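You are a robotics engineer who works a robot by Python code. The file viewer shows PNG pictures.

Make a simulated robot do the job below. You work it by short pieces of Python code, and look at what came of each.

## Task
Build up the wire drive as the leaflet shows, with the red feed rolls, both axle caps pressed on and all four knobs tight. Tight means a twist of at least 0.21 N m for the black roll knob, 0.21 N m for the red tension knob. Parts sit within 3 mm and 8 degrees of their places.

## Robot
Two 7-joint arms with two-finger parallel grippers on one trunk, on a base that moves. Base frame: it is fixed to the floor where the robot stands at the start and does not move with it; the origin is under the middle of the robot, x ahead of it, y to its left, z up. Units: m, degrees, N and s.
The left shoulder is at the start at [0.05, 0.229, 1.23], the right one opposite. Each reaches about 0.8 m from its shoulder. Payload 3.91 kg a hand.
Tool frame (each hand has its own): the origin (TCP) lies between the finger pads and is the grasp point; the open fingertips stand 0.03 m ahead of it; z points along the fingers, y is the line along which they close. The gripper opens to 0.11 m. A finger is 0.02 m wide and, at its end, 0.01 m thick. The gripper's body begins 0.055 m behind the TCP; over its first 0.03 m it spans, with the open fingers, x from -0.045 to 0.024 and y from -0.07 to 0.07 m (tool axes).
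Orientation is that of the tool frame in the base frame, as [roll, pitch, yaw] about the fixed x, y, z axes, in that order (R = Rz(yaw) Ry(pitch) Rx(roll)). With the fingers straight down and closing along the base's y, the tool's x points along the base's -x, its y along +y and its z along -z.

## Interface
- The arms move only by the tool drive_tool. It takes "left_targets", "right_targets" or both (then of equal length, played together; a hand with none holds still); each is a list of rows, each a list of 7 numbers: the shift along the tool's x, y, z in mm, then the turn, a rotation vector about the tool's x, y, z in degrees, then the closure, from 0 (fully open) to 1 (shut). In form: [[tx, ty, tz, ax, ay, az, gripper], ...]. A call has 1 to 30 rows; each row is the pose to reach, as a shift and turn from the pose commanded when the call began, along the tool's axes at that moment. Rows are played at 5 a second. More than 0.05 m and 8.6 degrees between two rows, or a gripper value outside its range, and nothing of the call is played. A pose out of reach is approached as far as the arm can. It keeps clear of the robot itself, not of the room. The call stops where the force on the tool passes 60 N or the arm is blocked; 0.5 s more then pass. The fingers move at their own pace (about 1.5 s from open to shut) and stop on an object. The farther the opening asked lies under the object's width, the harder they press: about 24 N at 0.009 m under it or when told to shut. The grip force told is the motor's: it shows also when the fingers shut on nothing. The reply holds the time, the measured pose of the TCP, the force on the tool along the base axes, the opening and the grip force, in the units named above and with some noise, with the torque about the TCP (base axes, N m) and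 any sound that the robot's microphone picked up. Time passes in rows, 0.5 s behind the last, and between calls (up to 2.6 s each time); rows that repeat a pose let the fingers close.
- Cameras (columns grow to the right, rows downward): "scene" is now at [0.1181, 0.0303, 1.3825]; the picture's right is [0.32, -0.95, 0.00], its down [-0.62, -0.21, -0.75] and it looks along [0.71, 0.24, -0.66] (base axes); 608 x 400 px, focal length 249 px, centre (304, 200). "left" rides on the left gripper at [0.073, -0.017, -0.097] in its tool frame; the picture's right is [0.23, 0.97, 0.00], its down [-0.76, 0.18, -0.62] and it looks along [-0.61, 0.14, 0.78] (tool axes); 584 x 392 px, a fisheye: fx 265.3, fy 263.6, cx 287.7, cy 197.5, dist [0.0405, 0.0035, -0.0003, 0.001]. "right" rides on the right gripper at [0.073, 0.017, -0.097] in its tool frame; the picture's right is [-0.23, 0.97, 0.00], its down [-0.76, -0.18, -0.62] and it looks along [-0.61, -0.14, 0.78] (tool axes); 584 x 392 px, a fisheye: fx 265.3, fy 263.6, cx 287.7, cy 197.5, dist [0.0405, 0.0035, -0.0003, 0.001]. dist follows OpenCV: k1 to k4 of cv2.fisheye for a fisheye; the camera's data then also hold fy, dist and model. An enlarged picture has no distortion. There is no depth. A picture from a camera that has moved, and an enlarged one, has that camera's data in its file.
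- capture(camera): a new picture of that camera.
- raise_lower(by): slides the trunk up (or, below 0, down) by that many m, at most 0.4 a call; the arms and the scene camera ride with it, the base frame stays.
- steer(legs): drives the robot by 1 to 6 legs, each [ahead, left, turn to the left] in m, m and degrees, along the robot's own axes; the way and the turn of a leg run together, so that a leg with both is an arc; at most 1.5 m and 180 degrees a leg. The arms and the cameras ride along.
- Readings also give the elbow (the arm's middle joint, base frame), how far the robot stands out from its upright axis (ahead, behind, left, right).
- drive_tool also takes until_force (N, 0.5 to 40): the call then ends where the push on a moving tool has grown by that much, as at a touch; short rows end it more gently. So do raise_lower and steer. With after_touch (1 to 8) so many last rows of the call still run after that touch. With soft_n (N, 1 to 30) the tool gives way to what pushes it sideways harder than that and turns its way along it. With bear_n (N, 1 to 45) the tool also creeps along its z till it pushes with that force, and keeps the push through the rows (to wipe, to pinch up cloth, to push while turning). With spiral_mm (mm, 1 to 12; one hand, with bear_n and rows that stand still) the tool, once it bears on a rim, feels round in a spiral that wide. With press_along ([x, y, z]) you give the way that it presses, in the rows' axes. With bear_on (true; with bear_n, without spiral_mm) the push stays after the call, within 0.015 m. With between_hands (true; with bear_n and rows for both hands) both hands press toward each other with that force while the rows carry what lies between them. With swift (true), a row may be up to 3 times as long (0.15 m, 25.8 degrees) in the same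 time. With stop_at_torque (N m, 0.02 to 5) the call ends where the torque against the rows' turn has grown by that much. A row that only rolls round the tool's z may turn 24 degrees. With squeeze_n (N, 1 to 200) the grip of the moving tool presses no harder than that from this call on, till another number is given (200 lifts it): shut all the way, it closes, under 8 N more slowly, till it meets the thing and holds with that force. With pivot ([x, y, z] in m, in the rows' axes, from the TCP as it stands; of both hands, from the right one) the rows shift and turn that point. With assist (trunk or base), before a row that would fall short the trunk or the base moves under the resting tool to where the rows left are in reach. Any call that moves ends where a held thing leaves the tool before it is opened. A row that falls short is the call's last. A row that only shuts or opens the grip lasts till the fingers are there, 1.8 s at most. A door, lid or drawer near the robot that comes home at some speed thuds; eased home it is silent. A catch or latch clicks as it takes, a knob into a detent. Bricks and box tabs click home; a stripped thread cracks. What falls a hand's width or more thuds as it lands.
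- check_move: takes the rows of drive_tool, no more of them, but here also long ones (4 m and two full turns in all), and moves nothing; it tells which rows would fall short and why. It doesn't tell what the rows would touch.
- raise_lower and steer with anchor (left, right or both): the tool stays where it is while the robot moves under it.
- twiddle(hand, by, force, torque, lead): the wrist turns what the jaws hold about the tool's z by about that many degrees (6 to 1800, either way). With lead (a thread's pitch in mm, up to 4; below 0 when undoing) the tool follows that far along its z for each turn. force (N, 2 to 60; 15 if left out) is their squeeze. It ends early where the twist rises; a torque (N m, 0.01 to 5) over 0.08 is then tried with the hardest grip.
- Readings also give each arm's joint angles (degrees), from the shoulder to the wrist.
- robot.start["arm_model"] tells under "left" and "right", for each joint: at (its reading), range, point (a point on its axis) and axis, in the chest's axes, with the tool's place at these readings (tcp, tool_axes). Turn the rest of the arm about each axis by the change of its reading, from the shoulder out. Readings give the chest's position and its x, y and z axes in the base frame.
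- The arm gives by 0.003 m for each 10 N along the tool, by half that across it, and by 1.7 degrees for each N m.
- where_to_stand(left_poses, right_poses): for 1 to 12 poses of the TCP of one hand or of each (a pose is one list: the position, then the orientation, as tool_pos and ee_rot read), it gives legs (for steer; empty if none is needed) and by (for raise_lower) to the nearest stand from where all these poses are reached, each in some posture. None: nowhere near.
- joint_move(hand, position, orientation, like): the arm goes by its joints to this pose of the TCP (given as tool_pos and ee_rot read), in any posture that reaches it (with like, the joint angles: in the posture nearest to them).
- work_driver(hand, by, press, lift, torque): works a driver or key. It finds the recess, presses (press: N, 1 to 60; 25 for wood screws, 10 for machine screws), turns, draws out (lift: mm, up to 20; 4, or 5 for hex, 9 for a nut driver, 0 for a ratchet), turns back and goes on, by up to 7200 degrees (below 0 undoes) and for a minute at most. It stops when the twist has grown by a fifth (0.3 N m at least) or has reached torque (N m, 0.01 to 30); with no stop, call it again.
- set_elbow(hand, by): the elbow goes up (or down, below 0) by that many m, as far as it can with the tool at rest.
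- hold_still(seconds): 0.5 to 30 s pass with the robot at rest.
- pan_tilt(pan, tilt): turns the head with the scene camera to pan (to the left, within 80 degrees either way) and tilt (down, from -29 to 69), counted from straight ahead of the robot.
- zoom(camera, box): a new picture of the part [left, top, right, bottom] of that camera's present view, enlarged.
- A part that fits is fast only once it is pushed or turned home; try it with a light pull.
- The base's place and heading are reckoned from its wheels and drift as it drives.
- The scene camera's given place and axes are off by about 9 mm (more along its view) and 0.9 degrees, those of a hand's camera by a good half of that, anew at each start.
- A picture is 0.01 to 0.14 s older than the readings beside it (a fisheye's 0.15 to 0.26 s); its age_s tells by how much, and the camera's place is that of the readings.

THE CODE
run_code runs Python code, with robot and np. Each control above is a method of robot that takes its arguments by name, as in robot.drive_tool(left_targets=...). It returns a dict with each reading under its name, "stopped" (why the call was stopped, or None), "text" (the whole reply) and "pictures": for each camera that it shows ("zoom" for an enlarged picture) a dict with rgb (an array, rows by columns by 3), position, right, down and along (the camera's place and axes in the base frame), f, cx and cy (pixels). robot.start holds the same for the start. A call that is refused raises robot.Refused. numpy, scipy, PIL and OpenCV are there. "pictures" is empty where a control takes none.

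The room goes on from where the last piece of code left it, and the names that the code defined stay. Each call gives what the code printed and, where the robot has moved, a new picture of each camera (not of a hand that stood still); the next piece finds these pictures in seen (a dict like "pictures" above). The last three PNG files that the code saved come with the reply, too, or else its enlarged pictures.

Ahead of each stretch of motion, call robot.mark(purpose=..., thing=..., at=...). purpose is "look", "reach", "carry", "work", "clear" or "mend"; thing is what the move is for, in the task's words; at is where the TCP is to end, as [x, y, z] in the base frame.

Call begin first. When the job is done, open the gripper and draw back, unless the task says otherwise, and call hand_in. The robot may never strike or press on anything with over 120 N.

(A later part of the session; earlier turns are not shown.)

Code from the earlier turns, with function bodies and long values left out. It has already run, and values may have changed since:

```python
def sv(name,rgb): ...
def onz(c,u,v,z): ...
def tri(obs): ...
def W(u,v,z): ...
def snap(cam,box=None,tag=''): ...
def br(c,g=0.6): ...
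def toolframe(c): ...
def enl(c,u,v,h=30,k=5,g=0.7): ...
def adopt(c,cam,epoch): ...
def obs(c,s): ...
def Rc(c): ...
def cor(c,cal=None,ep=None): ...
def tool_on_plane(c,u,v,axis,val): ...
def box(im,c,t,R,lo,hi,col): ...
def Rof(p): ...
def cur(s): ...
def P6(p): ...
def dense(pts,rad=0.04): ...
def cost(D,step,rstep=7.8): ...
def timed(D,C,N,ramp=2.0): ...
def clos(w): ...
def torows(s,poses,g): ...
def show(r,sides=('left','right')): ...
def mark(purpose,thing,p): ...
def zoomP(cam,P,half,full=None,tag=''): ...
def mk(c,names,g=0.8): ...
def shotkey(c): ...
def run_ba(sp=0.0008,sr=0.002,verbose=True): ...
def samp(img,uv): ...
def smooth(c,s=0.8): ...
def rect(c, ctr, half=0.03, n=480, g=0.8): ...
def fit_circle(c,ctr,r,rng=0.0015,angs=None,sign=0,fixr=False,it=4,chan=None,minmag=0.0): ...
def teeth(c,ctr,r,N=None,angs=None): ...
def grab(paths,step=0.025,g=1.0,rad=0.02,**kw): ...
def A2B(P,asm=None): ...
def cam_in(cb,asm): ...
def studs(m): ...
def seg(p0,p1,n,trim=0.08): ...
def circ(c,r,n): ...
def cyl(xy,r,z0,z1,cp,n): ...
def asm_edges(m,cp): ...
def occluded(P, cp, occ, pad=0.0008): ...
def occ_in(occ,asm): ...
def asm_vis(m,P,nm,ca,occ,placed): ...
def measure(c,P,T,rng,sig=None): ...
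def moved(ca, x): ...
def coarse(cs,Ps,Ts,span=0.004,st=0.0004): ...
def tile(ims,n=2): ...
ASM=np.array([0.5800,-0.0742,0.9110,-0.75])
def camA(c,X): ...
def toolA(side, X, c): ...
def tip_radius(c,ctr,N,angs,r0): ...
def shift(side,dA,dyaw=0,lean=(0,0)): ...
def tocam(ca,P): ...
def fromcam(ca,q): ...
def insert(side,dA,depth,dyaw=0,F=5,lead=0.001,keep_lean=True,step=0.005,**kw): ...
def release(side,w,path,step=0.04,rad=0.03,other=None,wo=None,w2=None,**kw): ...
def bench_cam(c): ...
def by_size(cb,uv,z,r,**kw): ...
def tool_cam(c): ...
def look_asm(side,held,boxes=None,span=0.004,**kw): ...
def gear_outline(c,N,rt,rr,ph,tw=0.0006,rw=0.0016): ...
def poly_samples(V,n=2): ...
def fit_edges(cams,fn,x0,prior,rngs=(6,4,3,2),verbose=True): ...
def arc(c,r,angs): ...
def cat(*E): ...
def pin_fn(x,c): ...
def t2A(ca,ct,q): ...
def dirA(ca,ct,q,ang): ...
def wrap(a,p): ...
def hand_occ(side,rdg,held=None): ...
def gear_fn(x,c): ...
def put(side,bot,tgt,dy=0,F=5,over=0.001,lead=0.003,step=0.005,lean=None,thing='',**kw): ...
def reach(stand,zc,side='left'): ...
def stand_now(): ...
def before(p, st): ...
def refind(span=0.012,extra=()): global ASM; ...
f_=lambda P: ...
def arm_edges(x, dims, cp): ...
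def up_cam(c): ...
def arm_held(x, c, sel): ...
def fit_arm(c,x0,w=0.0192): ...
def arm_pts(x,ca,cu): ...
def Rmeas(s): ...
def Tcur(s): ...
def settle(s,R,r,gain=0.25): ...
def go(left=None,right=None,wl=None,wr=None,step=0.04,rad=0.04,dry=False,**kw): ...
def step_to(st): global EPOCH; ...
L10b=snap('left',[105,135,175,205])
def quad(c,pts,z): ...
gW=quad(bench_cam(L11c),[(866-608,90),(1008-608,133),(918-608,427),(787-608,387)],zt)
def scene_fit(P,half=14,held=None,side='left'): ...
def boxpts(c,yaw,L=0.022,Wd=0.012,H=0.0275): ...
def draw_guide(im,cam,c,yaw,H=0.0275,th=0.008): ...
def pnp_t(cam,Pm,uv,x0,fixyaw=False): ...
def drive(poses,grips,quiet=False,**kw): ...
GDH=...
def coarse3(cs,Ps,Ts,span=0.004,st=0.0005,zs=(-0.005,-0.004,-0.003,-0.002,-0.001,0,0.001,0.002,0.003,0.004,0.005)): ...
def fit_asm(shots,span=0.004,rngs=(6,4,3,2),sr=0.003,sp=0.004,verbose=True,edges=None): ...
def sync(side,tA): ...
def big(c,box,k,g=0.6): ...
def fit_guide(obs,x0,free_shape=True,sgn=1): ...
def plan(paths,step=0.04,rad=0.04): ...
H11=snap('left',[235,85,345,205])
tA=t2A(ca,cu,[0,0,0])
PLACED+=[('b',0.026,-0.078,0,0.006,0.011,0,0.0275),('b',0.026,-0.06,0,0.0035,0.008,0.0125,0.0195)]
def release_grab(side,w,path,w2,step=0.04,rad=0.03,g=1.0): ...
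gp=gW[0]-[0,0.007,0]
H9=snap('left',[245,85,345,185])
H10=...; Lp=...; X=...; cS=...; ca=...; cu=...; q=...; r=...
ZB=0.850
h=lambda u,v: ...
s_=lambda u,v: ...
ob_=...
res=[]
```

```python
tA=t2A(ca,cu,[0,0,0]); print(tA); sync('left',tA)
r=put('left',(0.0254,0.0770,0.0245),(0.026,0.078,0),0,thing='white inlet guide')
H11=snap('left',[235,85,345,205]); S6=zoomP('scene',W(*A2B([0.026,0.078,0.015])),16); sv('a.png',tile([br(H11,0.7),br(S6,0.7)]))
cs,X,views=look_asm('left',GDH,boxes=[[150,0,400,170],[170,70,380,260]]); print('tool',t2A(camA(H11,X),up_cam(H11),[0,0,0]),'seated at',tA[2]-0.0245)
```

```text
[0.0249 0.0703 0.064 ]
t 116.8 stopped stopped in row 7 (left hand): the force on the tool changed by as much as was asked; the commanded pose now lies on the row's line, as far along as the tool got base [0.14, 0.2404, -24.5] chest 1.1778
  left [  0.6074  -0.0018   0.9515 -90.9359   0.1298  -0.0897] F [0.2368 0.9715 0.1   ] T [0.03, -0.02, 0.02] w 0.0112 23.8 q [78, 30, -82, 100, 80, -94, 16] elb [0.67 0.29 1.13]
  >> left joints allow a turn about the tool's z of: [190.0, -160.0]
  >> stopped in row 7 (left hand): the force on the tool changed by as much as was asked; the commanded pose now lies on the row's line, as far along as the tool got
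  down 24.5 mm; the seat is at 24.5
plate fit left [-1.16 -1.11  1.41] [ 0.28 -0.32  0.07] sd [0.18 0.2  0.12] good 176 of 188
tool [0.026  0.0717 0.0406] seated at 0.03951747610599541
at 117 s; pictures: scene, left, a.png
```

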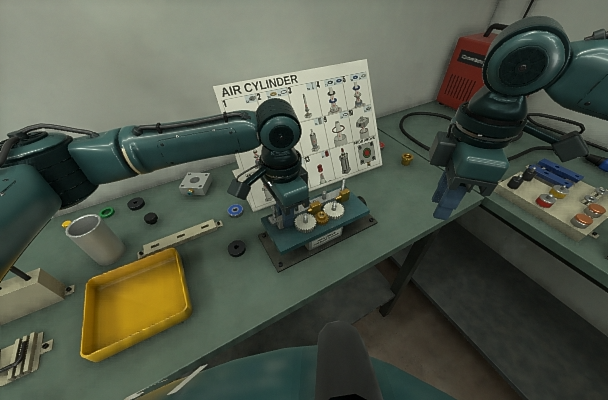

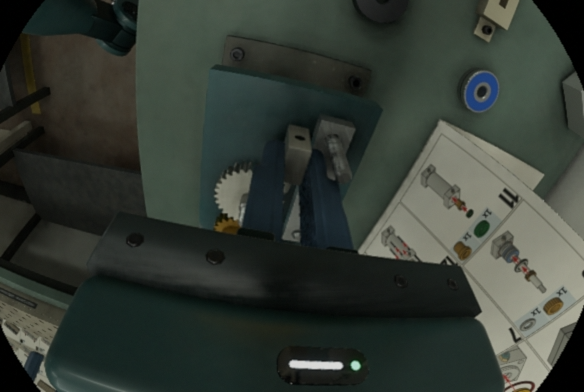

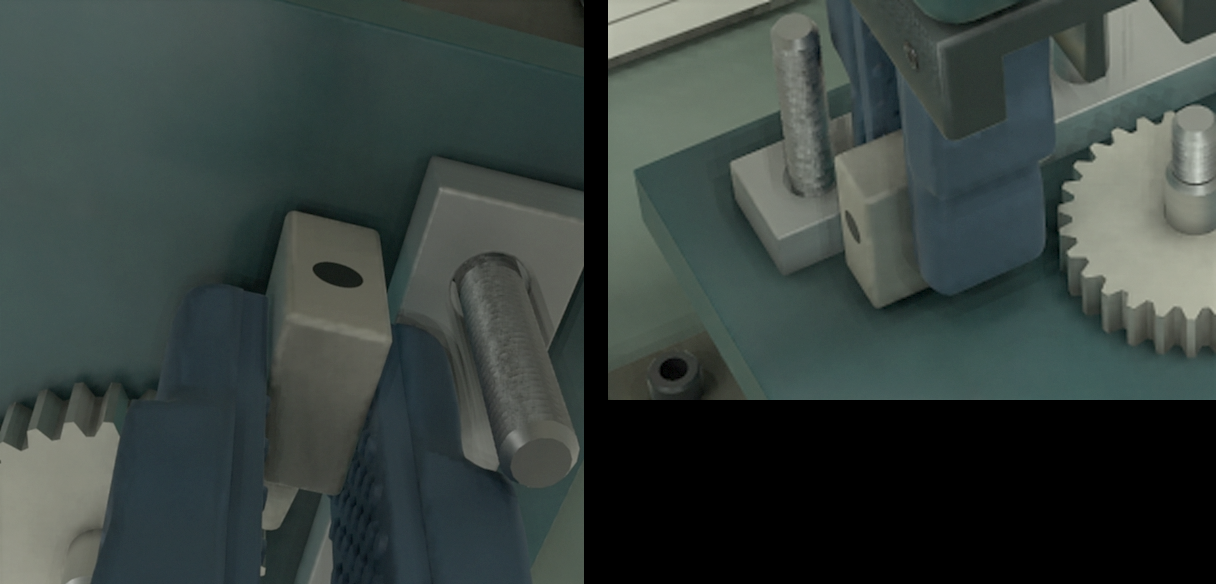

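```python
sync('left',t2A(camA(H11,X),up_cam(H11),[0,0,0]))
PLACED+=[('b',0.026,0.078,0,0.006,0.011,0,0.0275),('b',0.026,0.06,0,0.0035,0.008,0.0125,0.0195)]
q=cur('left'); Lp=[(q[0],q[1],1.015,q[3]),(0.645,0.104,1.0,-90),(0.645,0.104,0.925,-90)]
mark("reach","first pressure roll",Lp[-1]); r=release('left',0.017,Lp,w2=0.054,rad=0.03)
L13=snap('left'); L13a=zoomP('left',W(0.645,0.104,0.86),42,L13); cb=bench_cam(L13a)
S7=zoomP('scene',W(*A2B([0.02,0,0])),34)
c0,r0_,e=fit_circle(cb,[0.645,0.104,0.860],0.0185,rng=0.004,sign=1); print(c0,r0_,e)
sv('a.png',tile([br(L13a,0.5),rect(cb,c0,0.025,584,0.5),br(S7,0.8)]))
```

```text
t 119.4 stopped None base [0.1399, 0.2404, -24.5] chest 1.178
  left [  0.6449   0.1044   0.9251 -89.975   -0.025   -0.025 ] F [ 0.4834  0.2939 -1.2   ] T [-0.01, 0.0, 0.0] w 0.0538 0.1 q [73, 50, -82, 113, 78, -90, 10] elb [0.68 0.41 1.12]
  >> left joints allow a turn about the tool's z of: [180.0, -160.0]
[0.6464 0.1021 0.86  ] 0.019224352658941735 0.03215130039926353
at 119 s; pictures: scene, left, a.png
```

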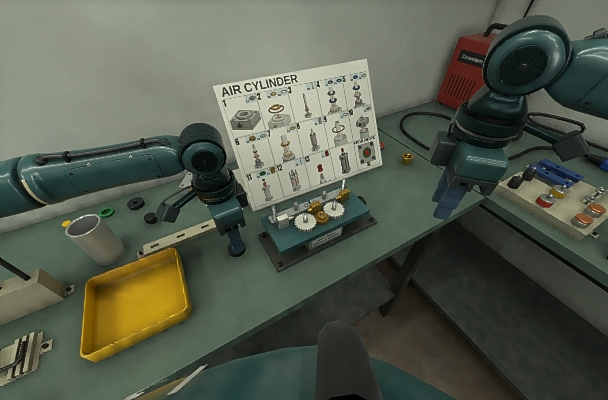

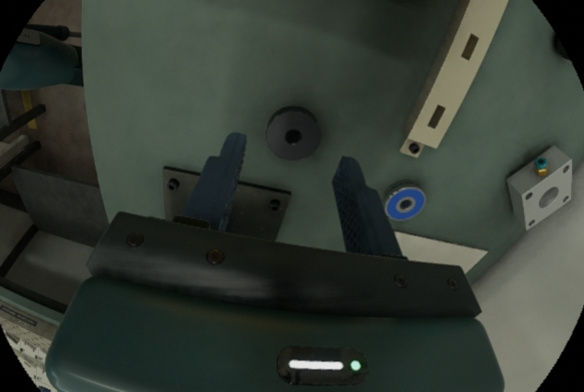

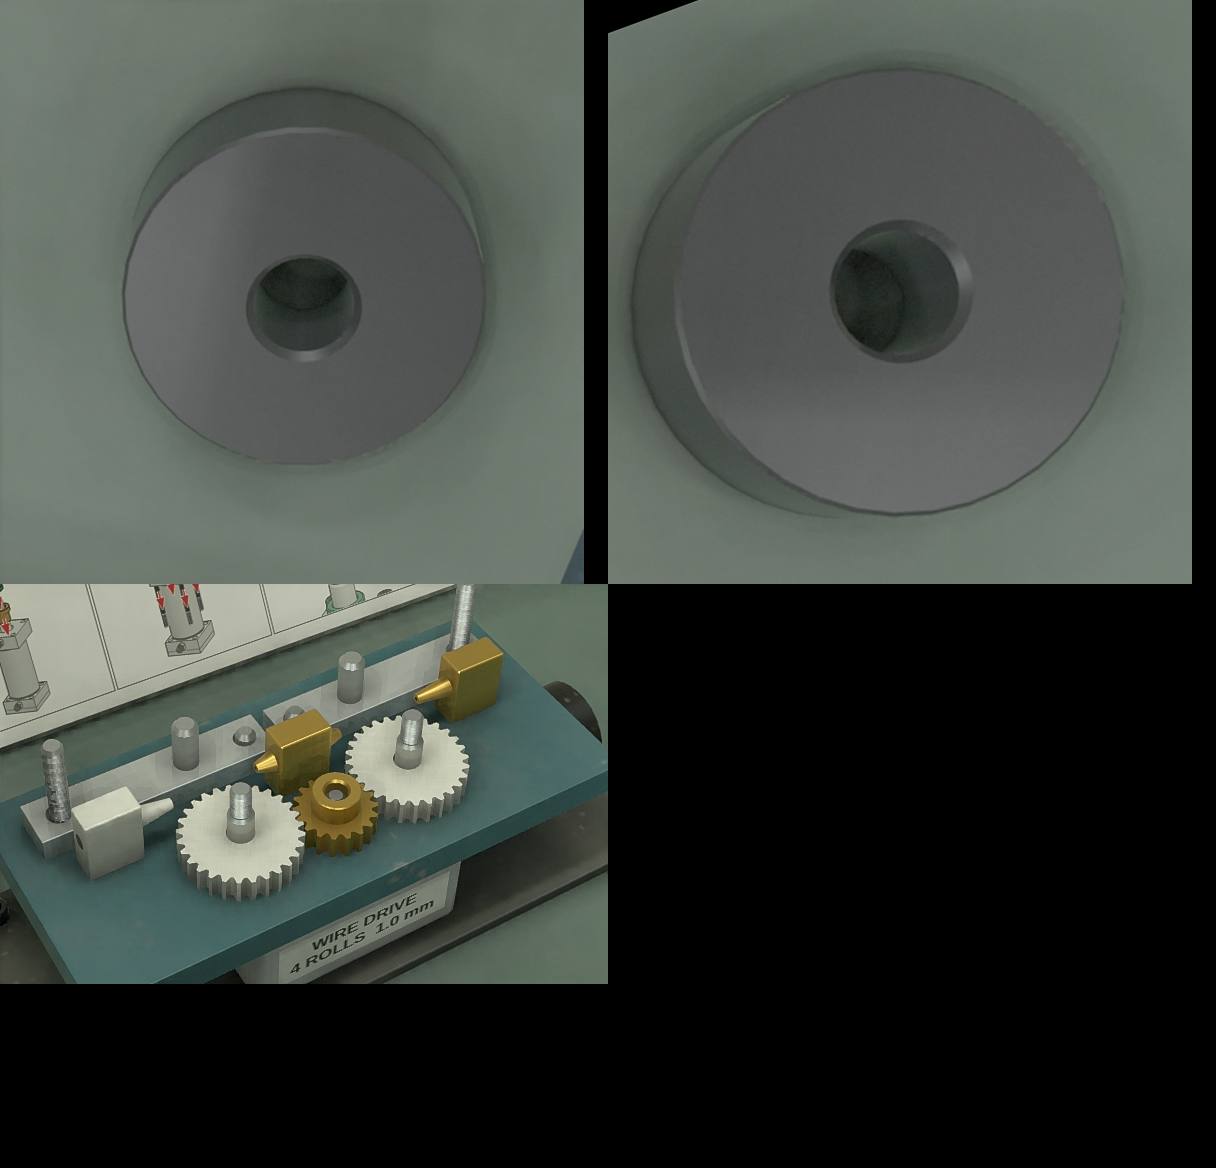

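```python
def azim(c,p): return np.degrees(np.arctan2(p[1]-c['position'][1],p[0]-c['position'][0]))
az=azim(cb,c0)
fn=lambda x,c:cat(arc([x[0],x[1],ZB+x[2]],x[3],np.r_[0:360:6]),arc([x[0],x[1],ZB+x[2]-0.0004],x[4],az+np.r_[-70:71:4]),arc([x[0],x[1],ZB+0.0004],x[4],az+180+np.r_[-60:61:4]))
xr_,v=fit_edges([cb],fn,[c0[0],c0[1],0.010,0.0061,0.0192],[0.002,0.002,0.002,0.001,0.001],rngs=(8,6,4,3,2)); sv('b.png',v[0])
```

```text
fit [0.6462 0.1029 0.012  0.0061 0.0191] sd [0.     0.     0.0001 0.     0.    ] median px 0.13
at 119 s; pictures: b.png
```

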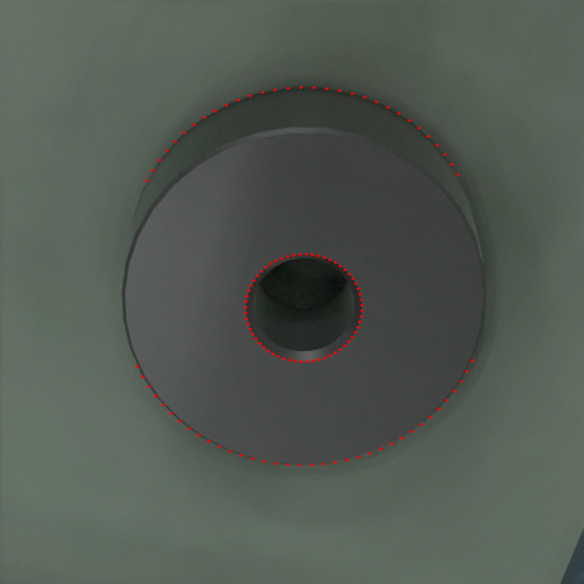

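```python
def ring_fn(spec):
    # spec: (radius, depth under the top, 'all' | 'far' | 'near', half angle)
    def fn(x,c):
        az=azim(c,fn.ref); E=[]
        for r_,dz,side,ha in spec: E.append(arc([x[0],x[1],x[2]-dz],r_,np.r_[0:360:6] if side=='all' else az+(0 if side=='far' else 180)+np.arange(-ha,ha+1,3)))
        return cat(*E)
    return fn
def fit_ring(c,spec,x0,span=0.003,zs=(-0.003,-0.002,-0.001,0,0.001,0.002,0.003),prior=(0.003,0.003,0.003)):
    fn=ring_fn(spec); fn.ref=np.array(x0,float); P,T=fn(np.array(x0,float),c); x1=np.array(x0)+coarse3([c],[P],[T],span,span/12,zs)
    x,v=fit_edges([c],fn,x1,prior,rngs=(5,4,3,2)); return x,v[0]
BROLL=[(0.00607,0,'all',0),(0.019,0.0004,'far',65),(0.019,0.0116,'near',55)]
BROLLH=[(0.00607,0,'all',0),(0.019,0.0004,'far',45),(0.019,0.0116,'near',35)]
xr_,v=fit_ring(cb,BROLL,[xr_[0],xr_[1],0.862])
Lp=[(xr_[0],xr_[1],xr_[2]+0.0205,-90)]
mark("reach","first pressure roll",Lp[-1]); r=grab({'left':Lp})
H12=snap('left',[240,110,344,214]); hr,v=fit_ring(up_cam(H12),BROLLH,[0,0,-0.0205]); sv('b.png',v)
def carry_to(side,tgtA,hz,yaw,via,thing,rad=0.04,lift=1.0):
    q=cur(side); T=A2B([tgtA[0],tgtA[1],hz]); path=[(q[0],q[1],lift,q[3])]+list(via)+[(T[0],T[1],max(1.035,T[2]+0.03),yaw),(*T,yaw)]
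    mark("carry",thing,path[-1]); return go(**{side:path},rad=rad)
if 0.033<r['left_grip_width']<0.04:
    r=carry_to('left',(0.046,0.036),0.030+0.006+0.012-hr[2],-90+ASM[3],[],'first pressure roll',rad=0.03,lift=1.02)
    RH=(0.019,-0.0325,-0.020)
    cs,X,views=look_asm('left',RH,boxes=[[150,0,420,170],[170,70,380,260]]); H13=snap('left',[240,110,344,214]); hr,v=fit_ring(up_cam(H13),BROLLH,hr)
    print('roll top',t2A(camA(H13,X),up_cam(H13),hr)); sv('a.png',tile(views+[v]))
```

```text
fit [0.6461 0.1032 0.8626] sd [0.     0.     0.0001] median px 0.19
t 121.5 stopped None base [0.14, 0.2404, -24.5] chest 1.178
  left [  0.6461   0.1032   0.8832 -89.975   -0.025   -0.025 ] F [0.5022 1.2156 0.5   ] T [-0.02, 0.02, -0.01] w 0.0377 23.8 q [69, 50, -84, 110, 74, -85, 9] elb [0.67 0.4  1.1 ]
  >> left joints allow a turn about the tool's z of: [180.0, -180.0]
fit [ 0.0014  0.0002 -0.021 ] sd [0.0001 0.     0.0001] median px 0.26
t 124.2 stopped None base [0.14, 0.2403, -24.5] chest 1.1796
  left [  0.6264  -0.0387   0.9807 -90.7649  -0.0503  -0.0245] F [-0.0498  0.218  -0.8   ] T [-0.03, -0.01, 0.01] w 0.0377 24.5 q [82, 24, -80, 88, 82, -96, 12] elb [0.67 0.26 1.14]
  >> left joints allow a turn about the tool's z of: [180.0, -160.0]
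plate fit left [-0.22 -2.32  1.21] [ 0.55 -0.24  0.05] sd [0.17 0.15 0.12] good 209 of 252
fit [ 0.0013  0.0002 -0.0211] sd [0.     0.     0.0001] median px 0.19
roll top [0.0461 0.0358 0.0482]
at 124 s; pictures: scene, left, b.png, a.png
```

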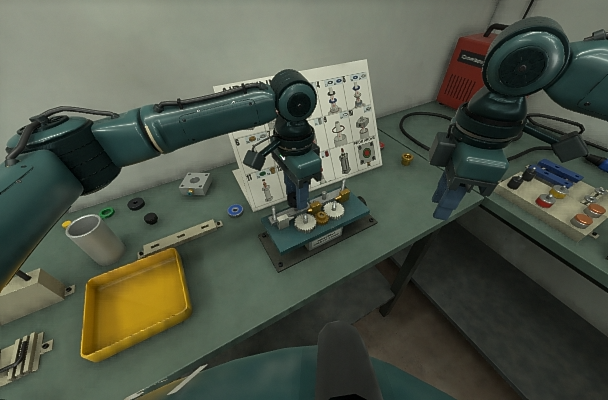

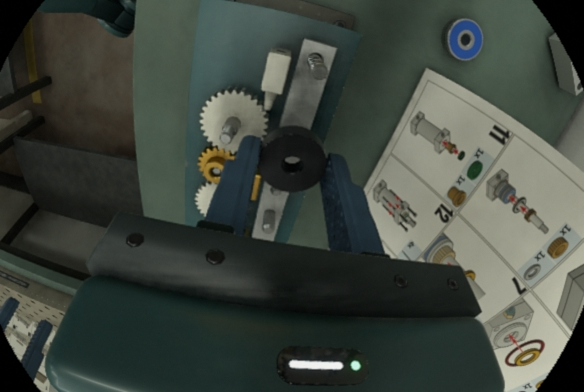

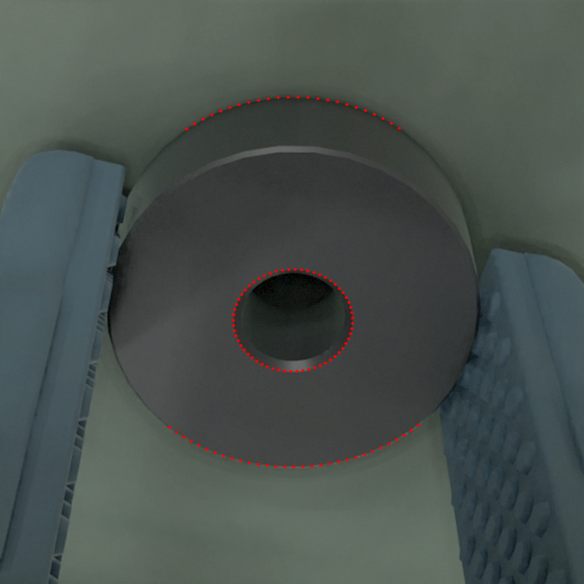

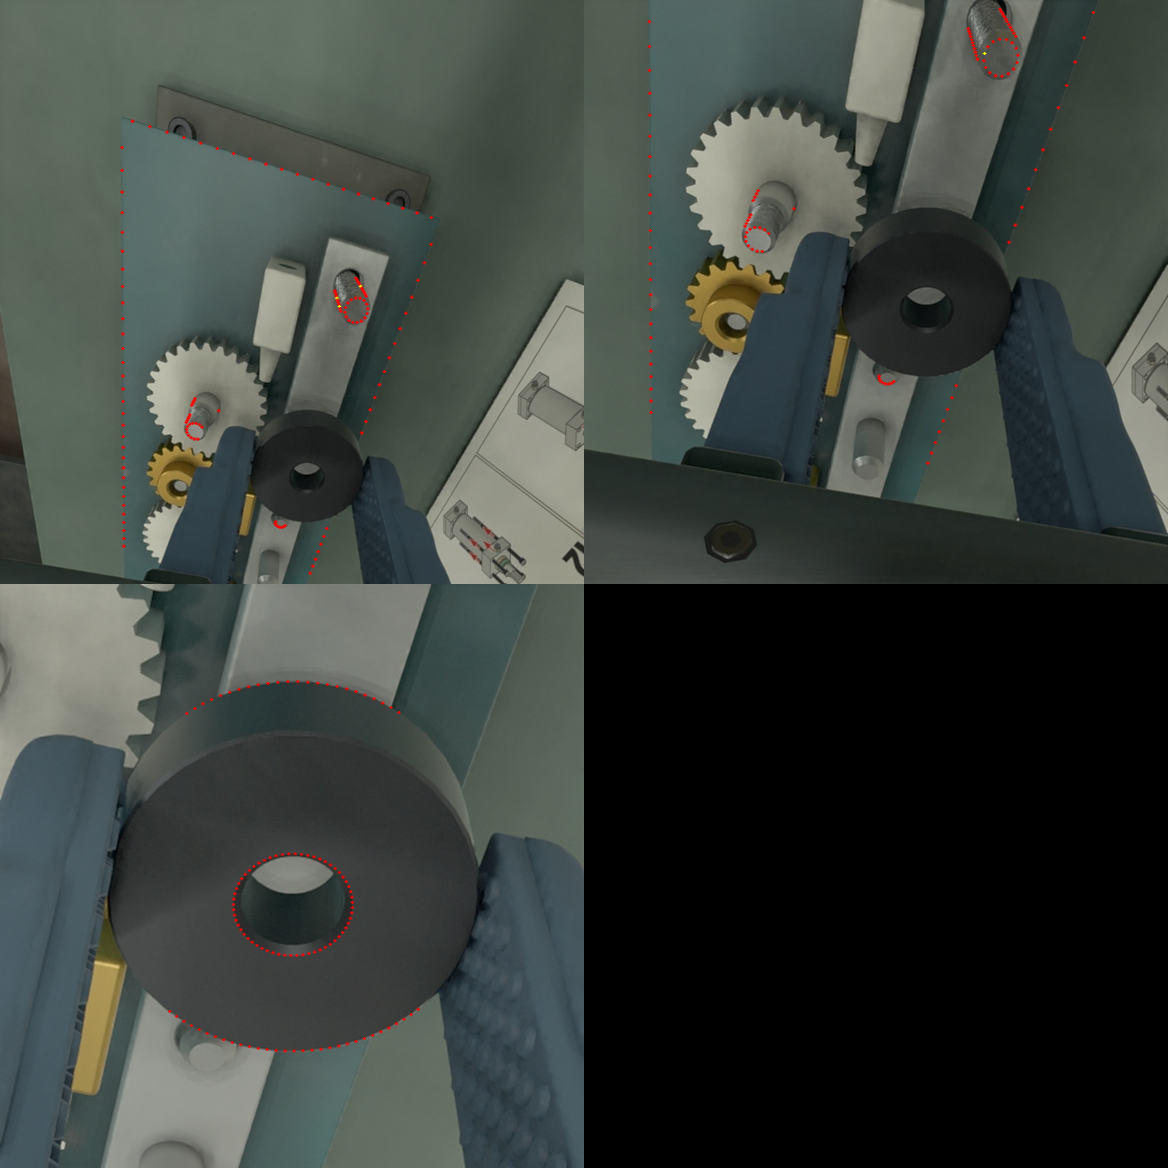

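```python
ca=camA(H13,X); cu=up_cam(H13); sync('left',t2A(ca,cu,[0,0,0]))
r=put('left',t2A(ca,cu,hr-[0,0,0.012]),(0.046,0.036,0.010),0,thing='first pressure roll')
cs,X,views=look_asm('left',RH,boxes=[[150,0,420,170],[170,70,380,260]]); H14=snap('left',[240,110,344,214]); ca=camA(H14,X); print('roll top',t2A(ca,up_cam(H14),hr)); sv('a.png',br(H14,0.6))
```

```text
t 126.4 stopped stopped in row 7 (left hand): the force on the tool changed by as much as was asked; the commanded pose now lies on the row's line, as far along as the tool got base [0.14, 0.2404, -24.5] chest 1.1796
  left [  0.6268  -0.0389   0.9548 -90.6737  -0.0879  -0.0429] F [-0.1634 -1.0924 -0.5   ] T [-0.04, -0.02, 0.0] w 0.0377 23.5 q [79, 24, -82, 88, 80, -94, 11] elb [0.67 0.26 1.13]
  >> left joints allow a turn about the tool's z of: [180.0, -170.0]
  >> stopped in row 7 (left hand): the force on the tool changed by as much as was asked; the commanded pose now lies on the row's line, as far along as the tool got
  down 26.5 mm; the seat is at 26.2
plate fit left [-0.13 -1.3   1.54] [ 0.64 -0.12  0.09] sd [0.15 0.11 0.11] good 192 of 259
roll top [0.0465 0.0369 0.0224]
at 126 s; pictures: scene, left, a.png
```

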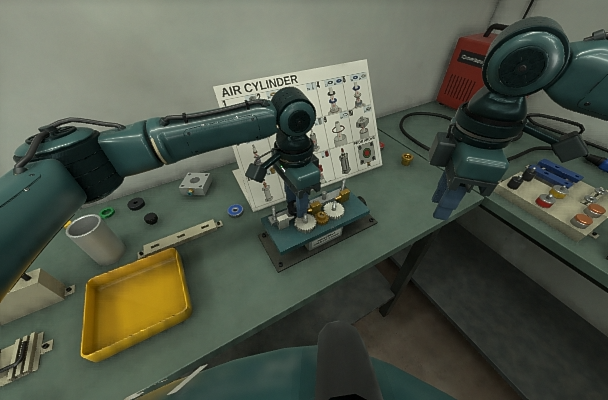

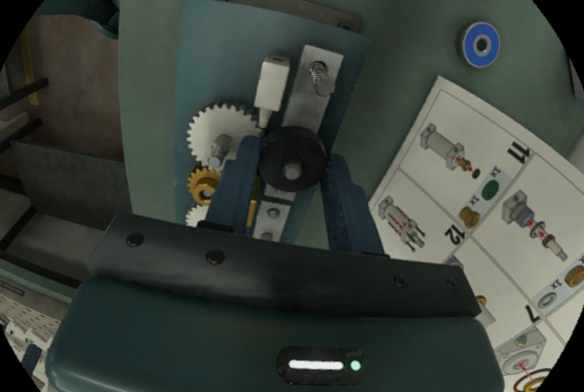

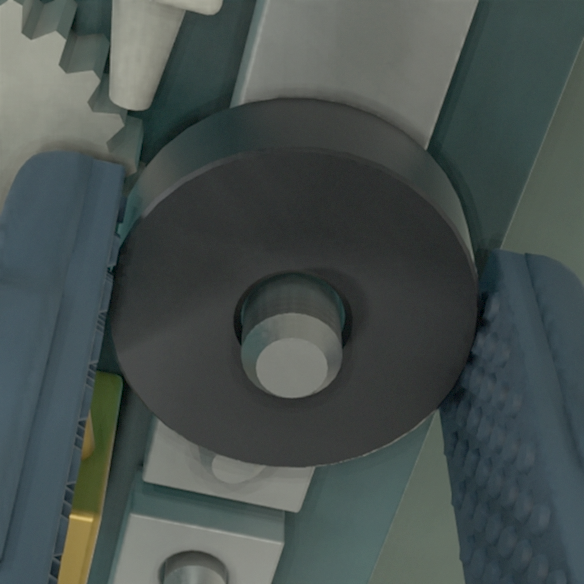

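```python
sync('left',t2A(ca,up_cam(H14),[0,0,0]))
PLACED+=[('c',0.046,0.036,0.019,0.010,0.022)]
q=cur('left'); Lp=[(q[0],q[1],1.025,q[3]),(0.68,0.12,1.04,-70),(0.912,0.283,1.02,-20),(0.913,0.283,0.925,-20)]
if go(left=Lp[:-1]+[(0.915,0.283,0.882,-20)],dry=True):
    mark("reach","second pressure roll",Lp[-1]); r=release('left',0.044,Lp,w2=0.052,rad=0.035)
    L14=snap('left'); L14a=zoomP('left',W(0.915,0.283,0.862),44,L14); cb=bench_cam(L14a)
    xr_,v=fit_ring(cb,BROLL,[0.916,0.283,0.862],span=0.005); sv('a.png',v)
```

```text
19 rows: every row is in reach
t 130.7 stopped None base [0.1399, 0.2404, -24.5] chest 1.1816
  left [  0.9126   0.2832   0.9251 -20.       0.0257   0.0705] F [-0.0972  0.0237  0.2   ] T [-0.01, 0.0, 0.02] w 0.0527 0.1 q [72, 60, -73, 62, 82, -87, 19] elb [0.67 0.46 1.14]
  >> left joints allow a turn about the tool's z of: [190.0, -150.0]
fit [0.9141 0.2823 0.8608] sd [0.     0.     0.0001] median px 0.2
at 131 s; pictures: scene, left, a.png
```

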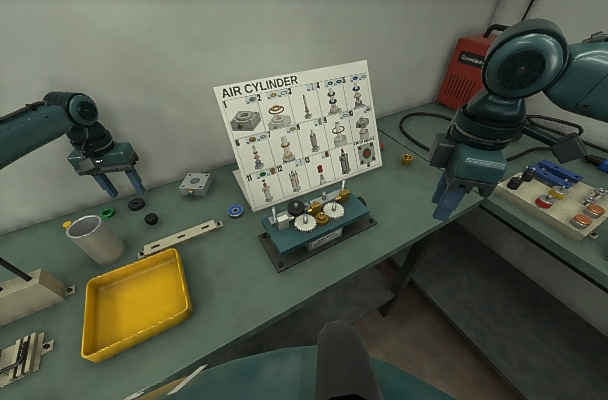

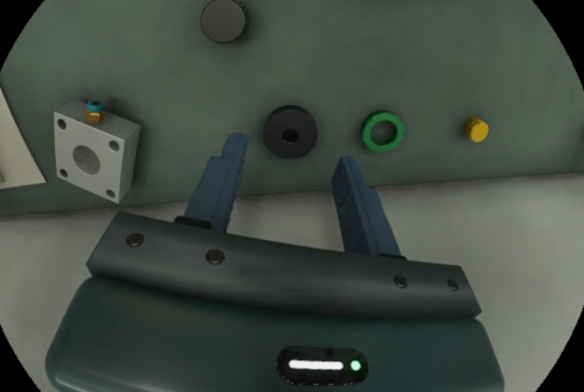

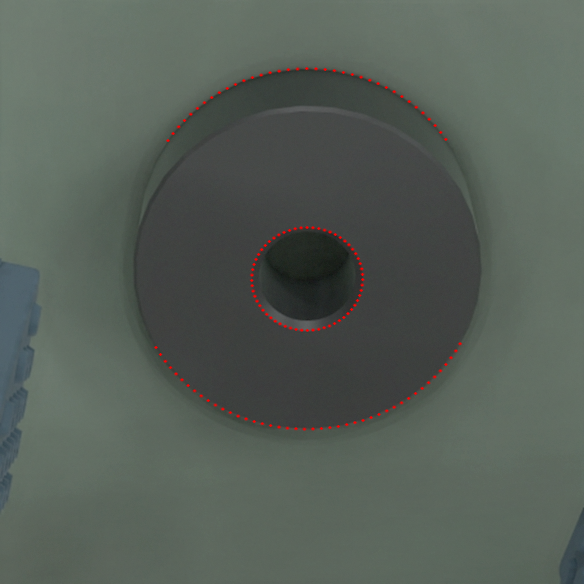

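```python
K1=snap('left',[190,0,260,60]); C2=snap('left',[455,108,499,152]); K1s=zoomP('scene',W(0.832,0.254,0.86),10)
Lp=[(xr_[0],xr_[1],xr_[2]+0.0208,-20)]
mark("reach","second pressure roll",Lp[-1]); r=grab({'left':Lp})
H12=snap('left',[240,110,344,214]); hr,v=fit_ring(up_cam(H12),BROLLH,[0,0,-0.0205]); sv('b.png',tile([br(K1,0.5),br(K1s,0.5),br(C2,0.8),v]))
if 0.033<r['left_grip_width']<0.04:
    r=carry_to('left',(0.046,-0.036-hr[0]),0.030+0.006+0.012-hr[2],-90+ASM[3],[(0.66,0.10,1.05,-75)],'second pressure roll',rad=0.04,lift=1.02)
    cs,X,views=look_asm('left',RH,boxes=[[140,0,420,170],[170,70,380,260]]); H13=snap('left',[240,110,344,214]); hr,v=fit_ring(up_cam(H13),BROLLH,hr)
    print('roll top',t2A(camA(H13,X),up_cam(H13),hr)); sv('a.png',tile(views+[v]))
```

```text
t 132.6 stopped None base [0.14, 0.2404, -24.5] chest 1.1816
  left [  0.9139   0.2825   0.8815 -20.025   -0.0406  -0.0384] F [0.3364 0.5356 0.2   ] T [0.02, -0.01, 0.03] w 0.0375 24.2 q [68, 58, -73, 58, 82, -82, 17] elb [0.66 0.45 1.12]
  >> left joints allow a turn about the tool's z of: [190.0, -150.0]
fit [ 0.0003  0.0003 -0.0187] sd [0.0001 0.     0.0001] median px 0.23
t 137.1 stopped None base [0.1399, 0.2404, -24.5] chest 1.1743
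  left [  0.6254  -0.1108   0.9782 -90.915    0.1004   0.0233] F [-0.8531  0.7226 -0.9   ] T [0.0, -0.04, 0.01] w 0.0374 23.9 q [84, 10, -82, 69, 82, -95, 6] elb [0.64 0.19 1.14]
  >> left joints allow a turn about the tool's z of: [170.0, -170.0]
plate fit left [-0.81 -1.38  0.4 ] [ 0.23 -0.09  0.02] sd [0.19 0.16 0.14] good 237 of 307
fit [-0.0001  0.0002 -0.0193] sd [0.0001 0.     0.0001] median px 0.18
roll top [ 0.0455 -0.0373  0.0471]
at 137 s; pictures: scene, left, b.png, a.png
```

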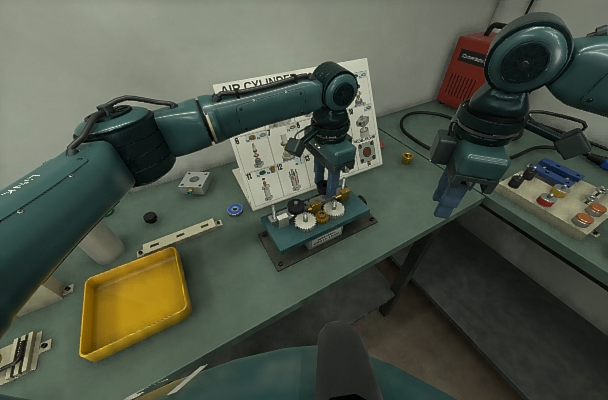

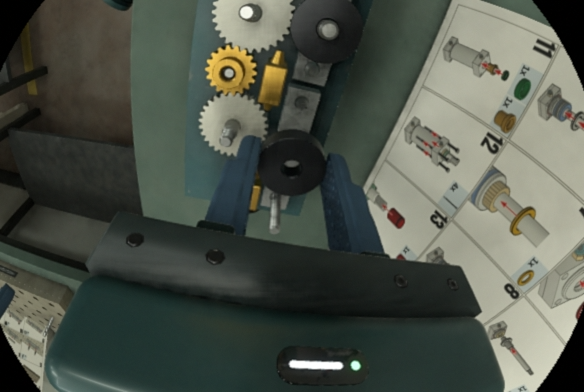

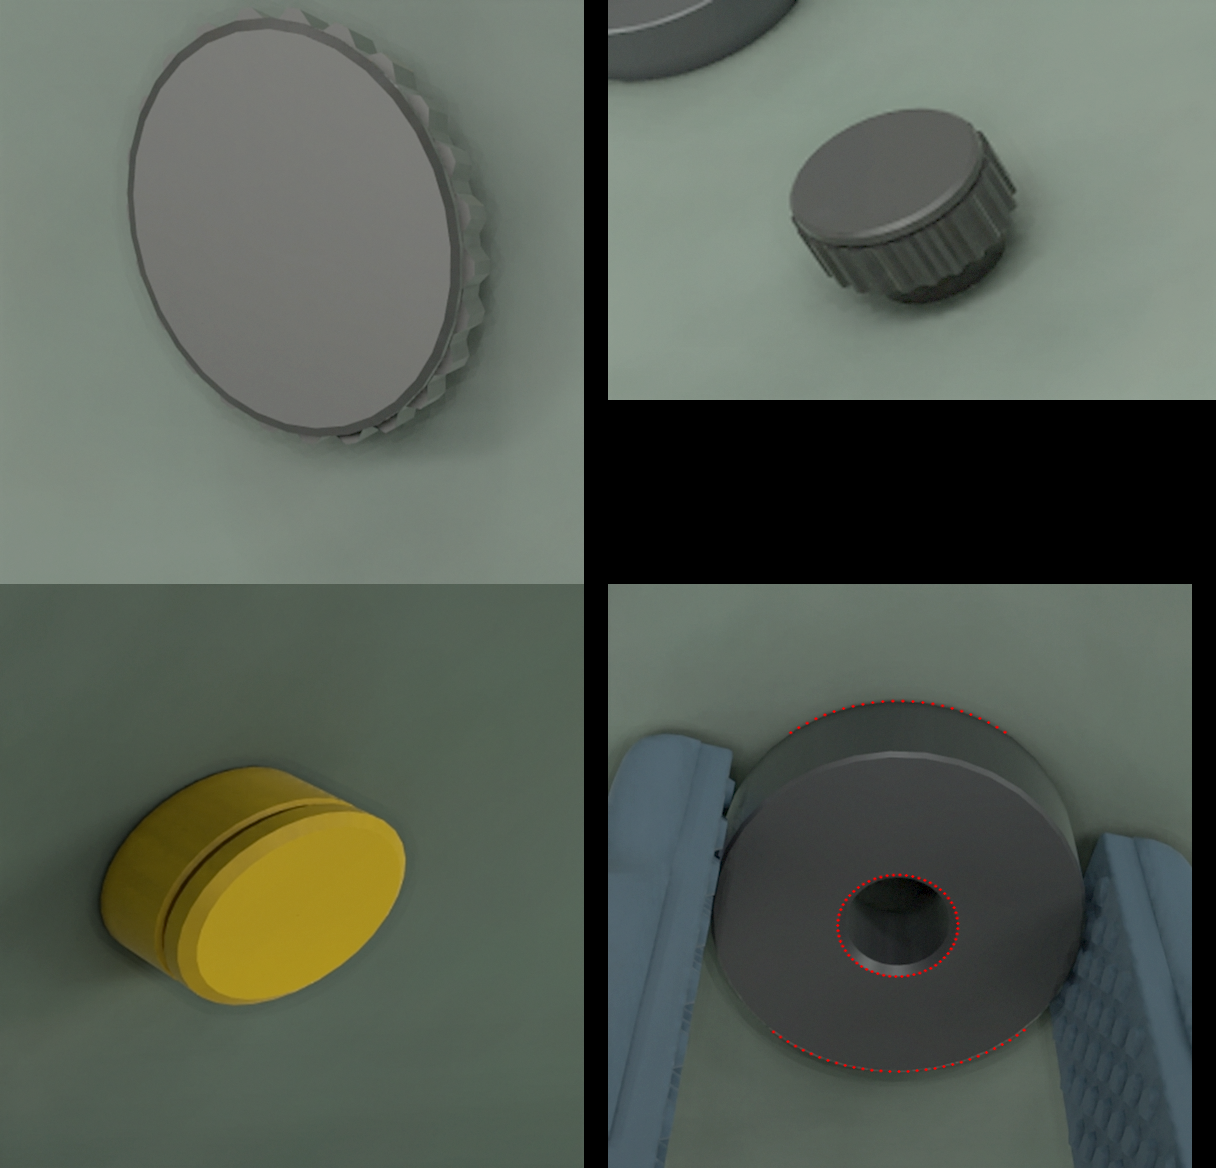

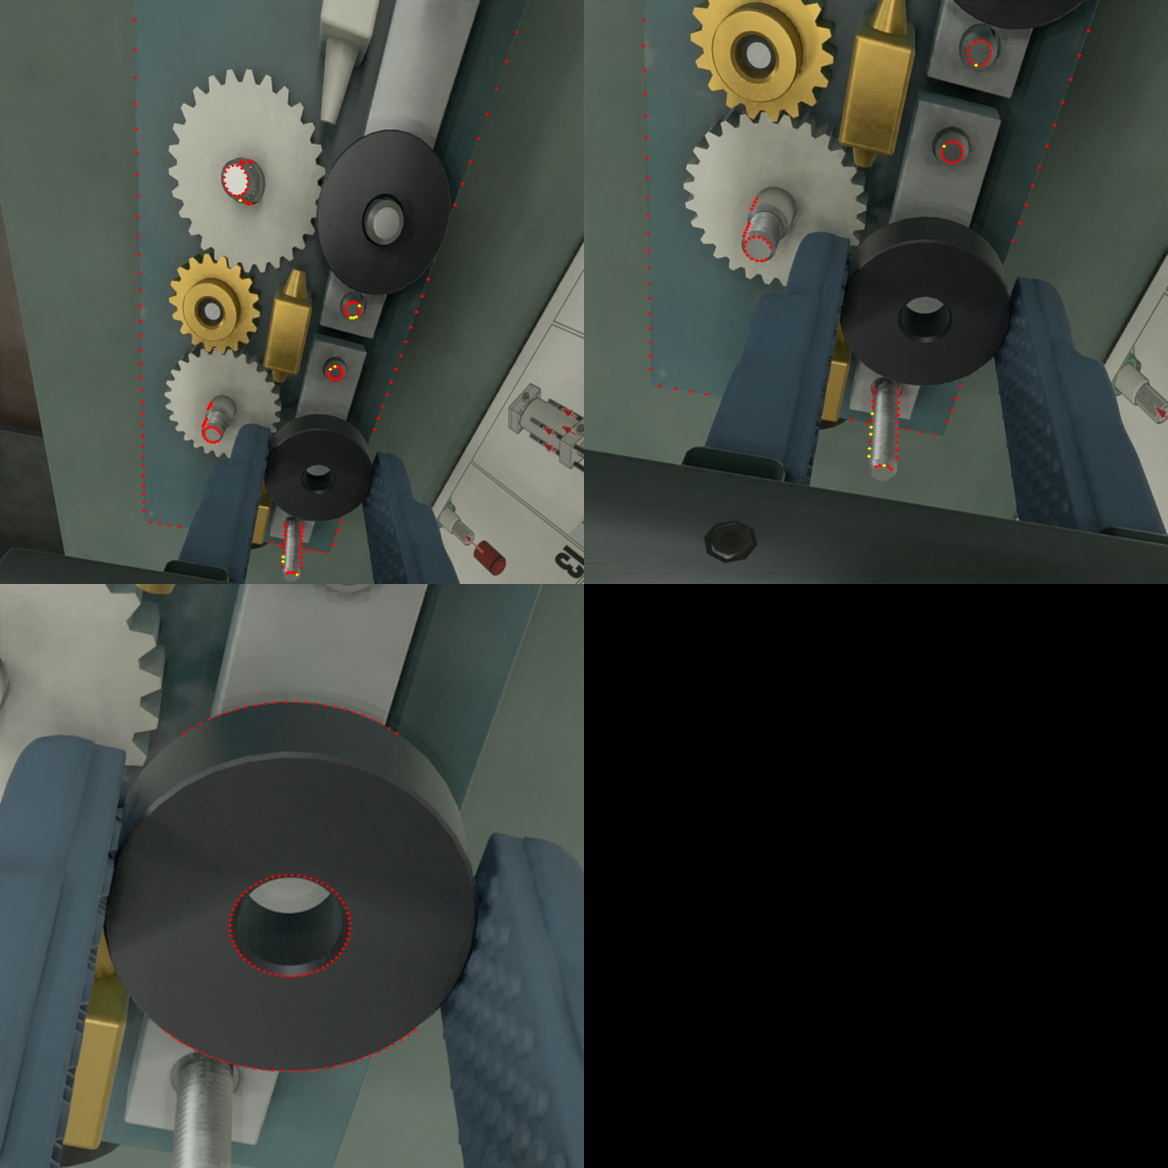

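```python
ca=camA(H13,X); cu=up_cam(H13); sync('left',t2A(ca,cu,[0,0,0]))
r=put('left',t2A(ca,cu,hr-[0,0,0.012]),(0.046,-0.036,0.010),0,thing='second pressure roll')
cs,X,views=look_asm('left',RH,boxes=[[140,0,420,170],[170,70,380,260]]); H14=snap('left',[240,110,344,214]); ca=camA(H14,X); print('roll top',t2A(ca,up_cam(H14),hr))
cS,vs=scene_fit([0.046,0.036,0.025],half=12,held=RH)
def pin_top(x,c): return cat(circ(x[:3],0.0035,30),cyl(x[:2],0.00493,0.0225,x[2]-0.003,c['position'],6))
xp,v=fit_edges([ca],lambda x,c:cat(circ(x[:3],0.0035,30)),[0.046,-0.036,0.0295],[0.0005,0.0005,0.0005],rngs=(10,6,4,2))
xp2,v2=fit_edges([cS],pin_top,[0.046,0.036,0.0295],[0.0003,0.0003,0.002],rngs=(6,4,2))
sv('a.png',tile(v+v2))
```

```text
t 139.0 stopped None base [0.1399, 0.2403, -24.5] chest 1.1743
  left [  0.6254  -0.1103   0.9523 -90.9612   0.1753   0.0157] F [-1.4974 -1.076   1.5   ] T [-0.07, 0.05, 0.01] w 0.0374 23.3 q [82, 10, -83, 69, 80, -92, 5] elb [0.64 0.19 1.13]
  >> left joints allow a turn about the tool's z of: [170.0, -170.0]
  down 26.1 mm; the seat is at 25.1
plate fit left [0.31 0.39 2.01] [ 0.25 -0.02  0.11] sd [0.18 0.23 0.17] good 194 of 249
roll top [ 0.0466 -0.035   0.0227]
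plate fit scene [-3.06 -0.51 -0.67] [-0.02 -0.49  0.13] sd [0.37 0.41 0.52] good 248 of 286
fit [ 0.0466 -0.0359  0.0299] sd [0.0001 0.0003 0.0004] median px 0.1
fit [0.0461 0.0365 0.0307] sd [0.0003 0.0002 0.0004] median px 0.32
at 139 s; pictures: scene, left, a.png
```

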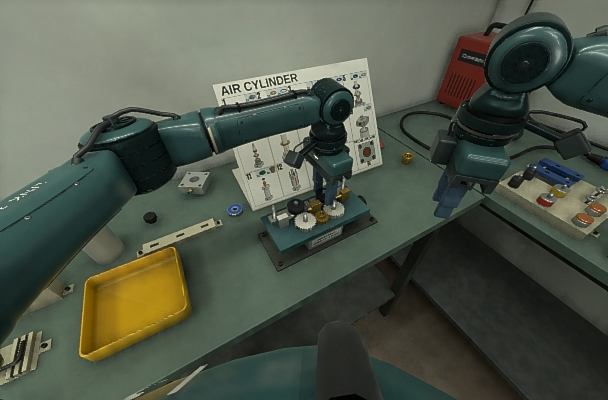

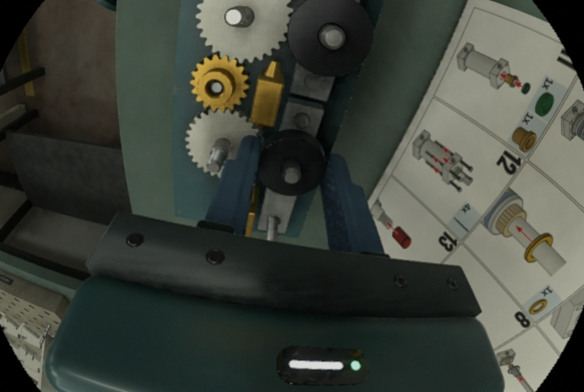

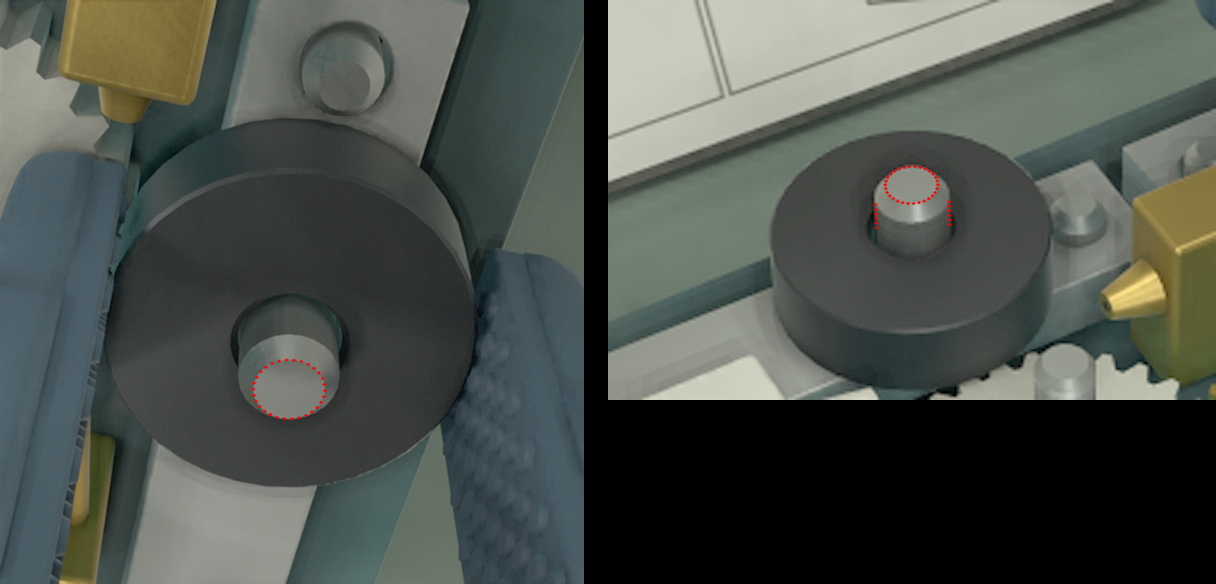

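```python
sync('left',t2A(ca,up_cam(H14),[0,0,0])-[0,0,0.0006])
PLACED+=[('c',0.046,-0.036,0.019,0.010,0.022)]
a=bench_cam(C2); b=bench_cam(L10b); print(tri([(a,299,322),(b,864-584,334)]))
q=cur('left'); Lp=[(q[0],q[1],1.025,q[3]),(0.68,0.12,1.05,-70),(0.915,0.432,1.04,-20),(0.916,0.432,0.92,-20)]
if go(left=Lp[:-1]+[(0.918,0.432,0.882,-20)],dry=True):
    mark("reach","first axle cap",Lp[-1]); r=release('left',0.044,Lp,w2=0.032,rad=0.035)
    L15=snap('left'); L15a=zoomP('left',W(0.918,0.432,0.86),26,L15); cb=bench_cam(L15a)
    sv('a.png',br(L15a,0.8))
```

```text
(array([0.9191, 0.4313, 0.8619]), [0.0009833478685756473, 0.0009833478685758372])
24 rows: every row is in reach
t 144.3 stopped None base [0.1399, 0.2404, -24.5] chest 1.1803
  left [  0.9159   0.4321   0.9192 -19.9751  -0.0214   0.0876] F [ 0.3935 -0.9193  0.6   ] T [-0.02, -0.02, 0.0] w 0.0327 0.1 q [69, 75, -76, 60, 88, -82, 2] elb [0.63 0.53 1.15]
  >> left joints allow a turn about the tool's z of: [170.0, -170.0]
at 144 s; pictures: scene, left, a.png
```

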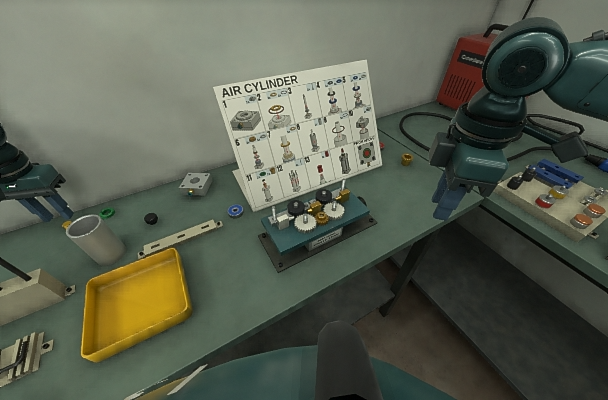

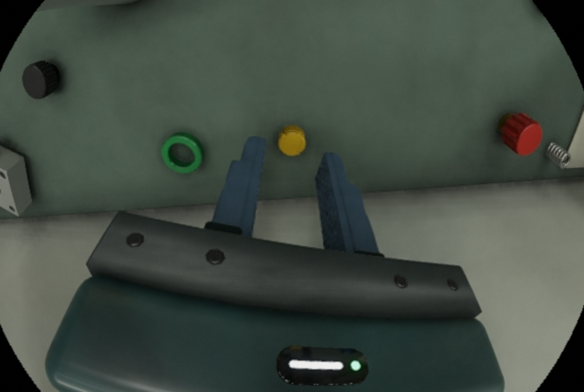

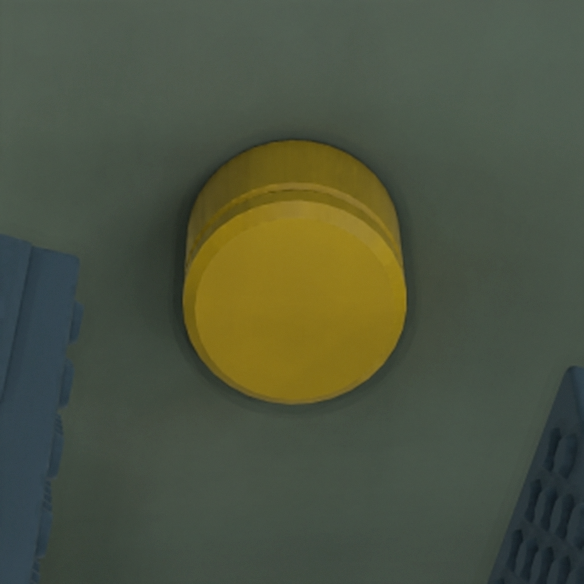

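```python
def capfit(c,x0,rng=(10,8,5,3,2)):
    az=azim(c,x0)
    fn=lambda x,c:cat(arc([x[0],x[1],ZB+x[2]],x[3],np.r_[0:360:6]),arc([x[0],x[1],ZB+0.0003],x[4],az+180+np.r_[-65:66:4]),cyl(x[:2],x[4],ZB+0.001,ZB+0.008,c['position'],6))
    return fit_edges([c],fn,x0,[0.002,0.002,0.002,0.001,0.001],rngs=rng)
vv=[]
for c,uv,uvb in ((cb,(299,309),(296,140)),(bench_cam(C2),(300,322),None),(bench_cam(L10b),(280,334),None)):
    p=onz(c,*uv,0.862); x,v=capfit(c,[p[0],p[1],0.012,0.008,0.009],rng=(16,10,8,5,3,2)); vv+=v
sv('a.png',tile(vv))
```

```text
fit [0.9199 0.432  0.0119 0.009  0.009 ] sd [0.     0.     0.0001 0.     0.    ] median px 0.14
fit [0.9185 0.4303 0.0118 0.0089 0.0089] sd [0. 0. 0. 0. 0.] median px 0.18
fit [0.9199 0.4317 0.0118 0.009  0.009 ] sd [0. 0. 0. 0. 0.] median px 0.14
at 144 s; pictures: a.png
```

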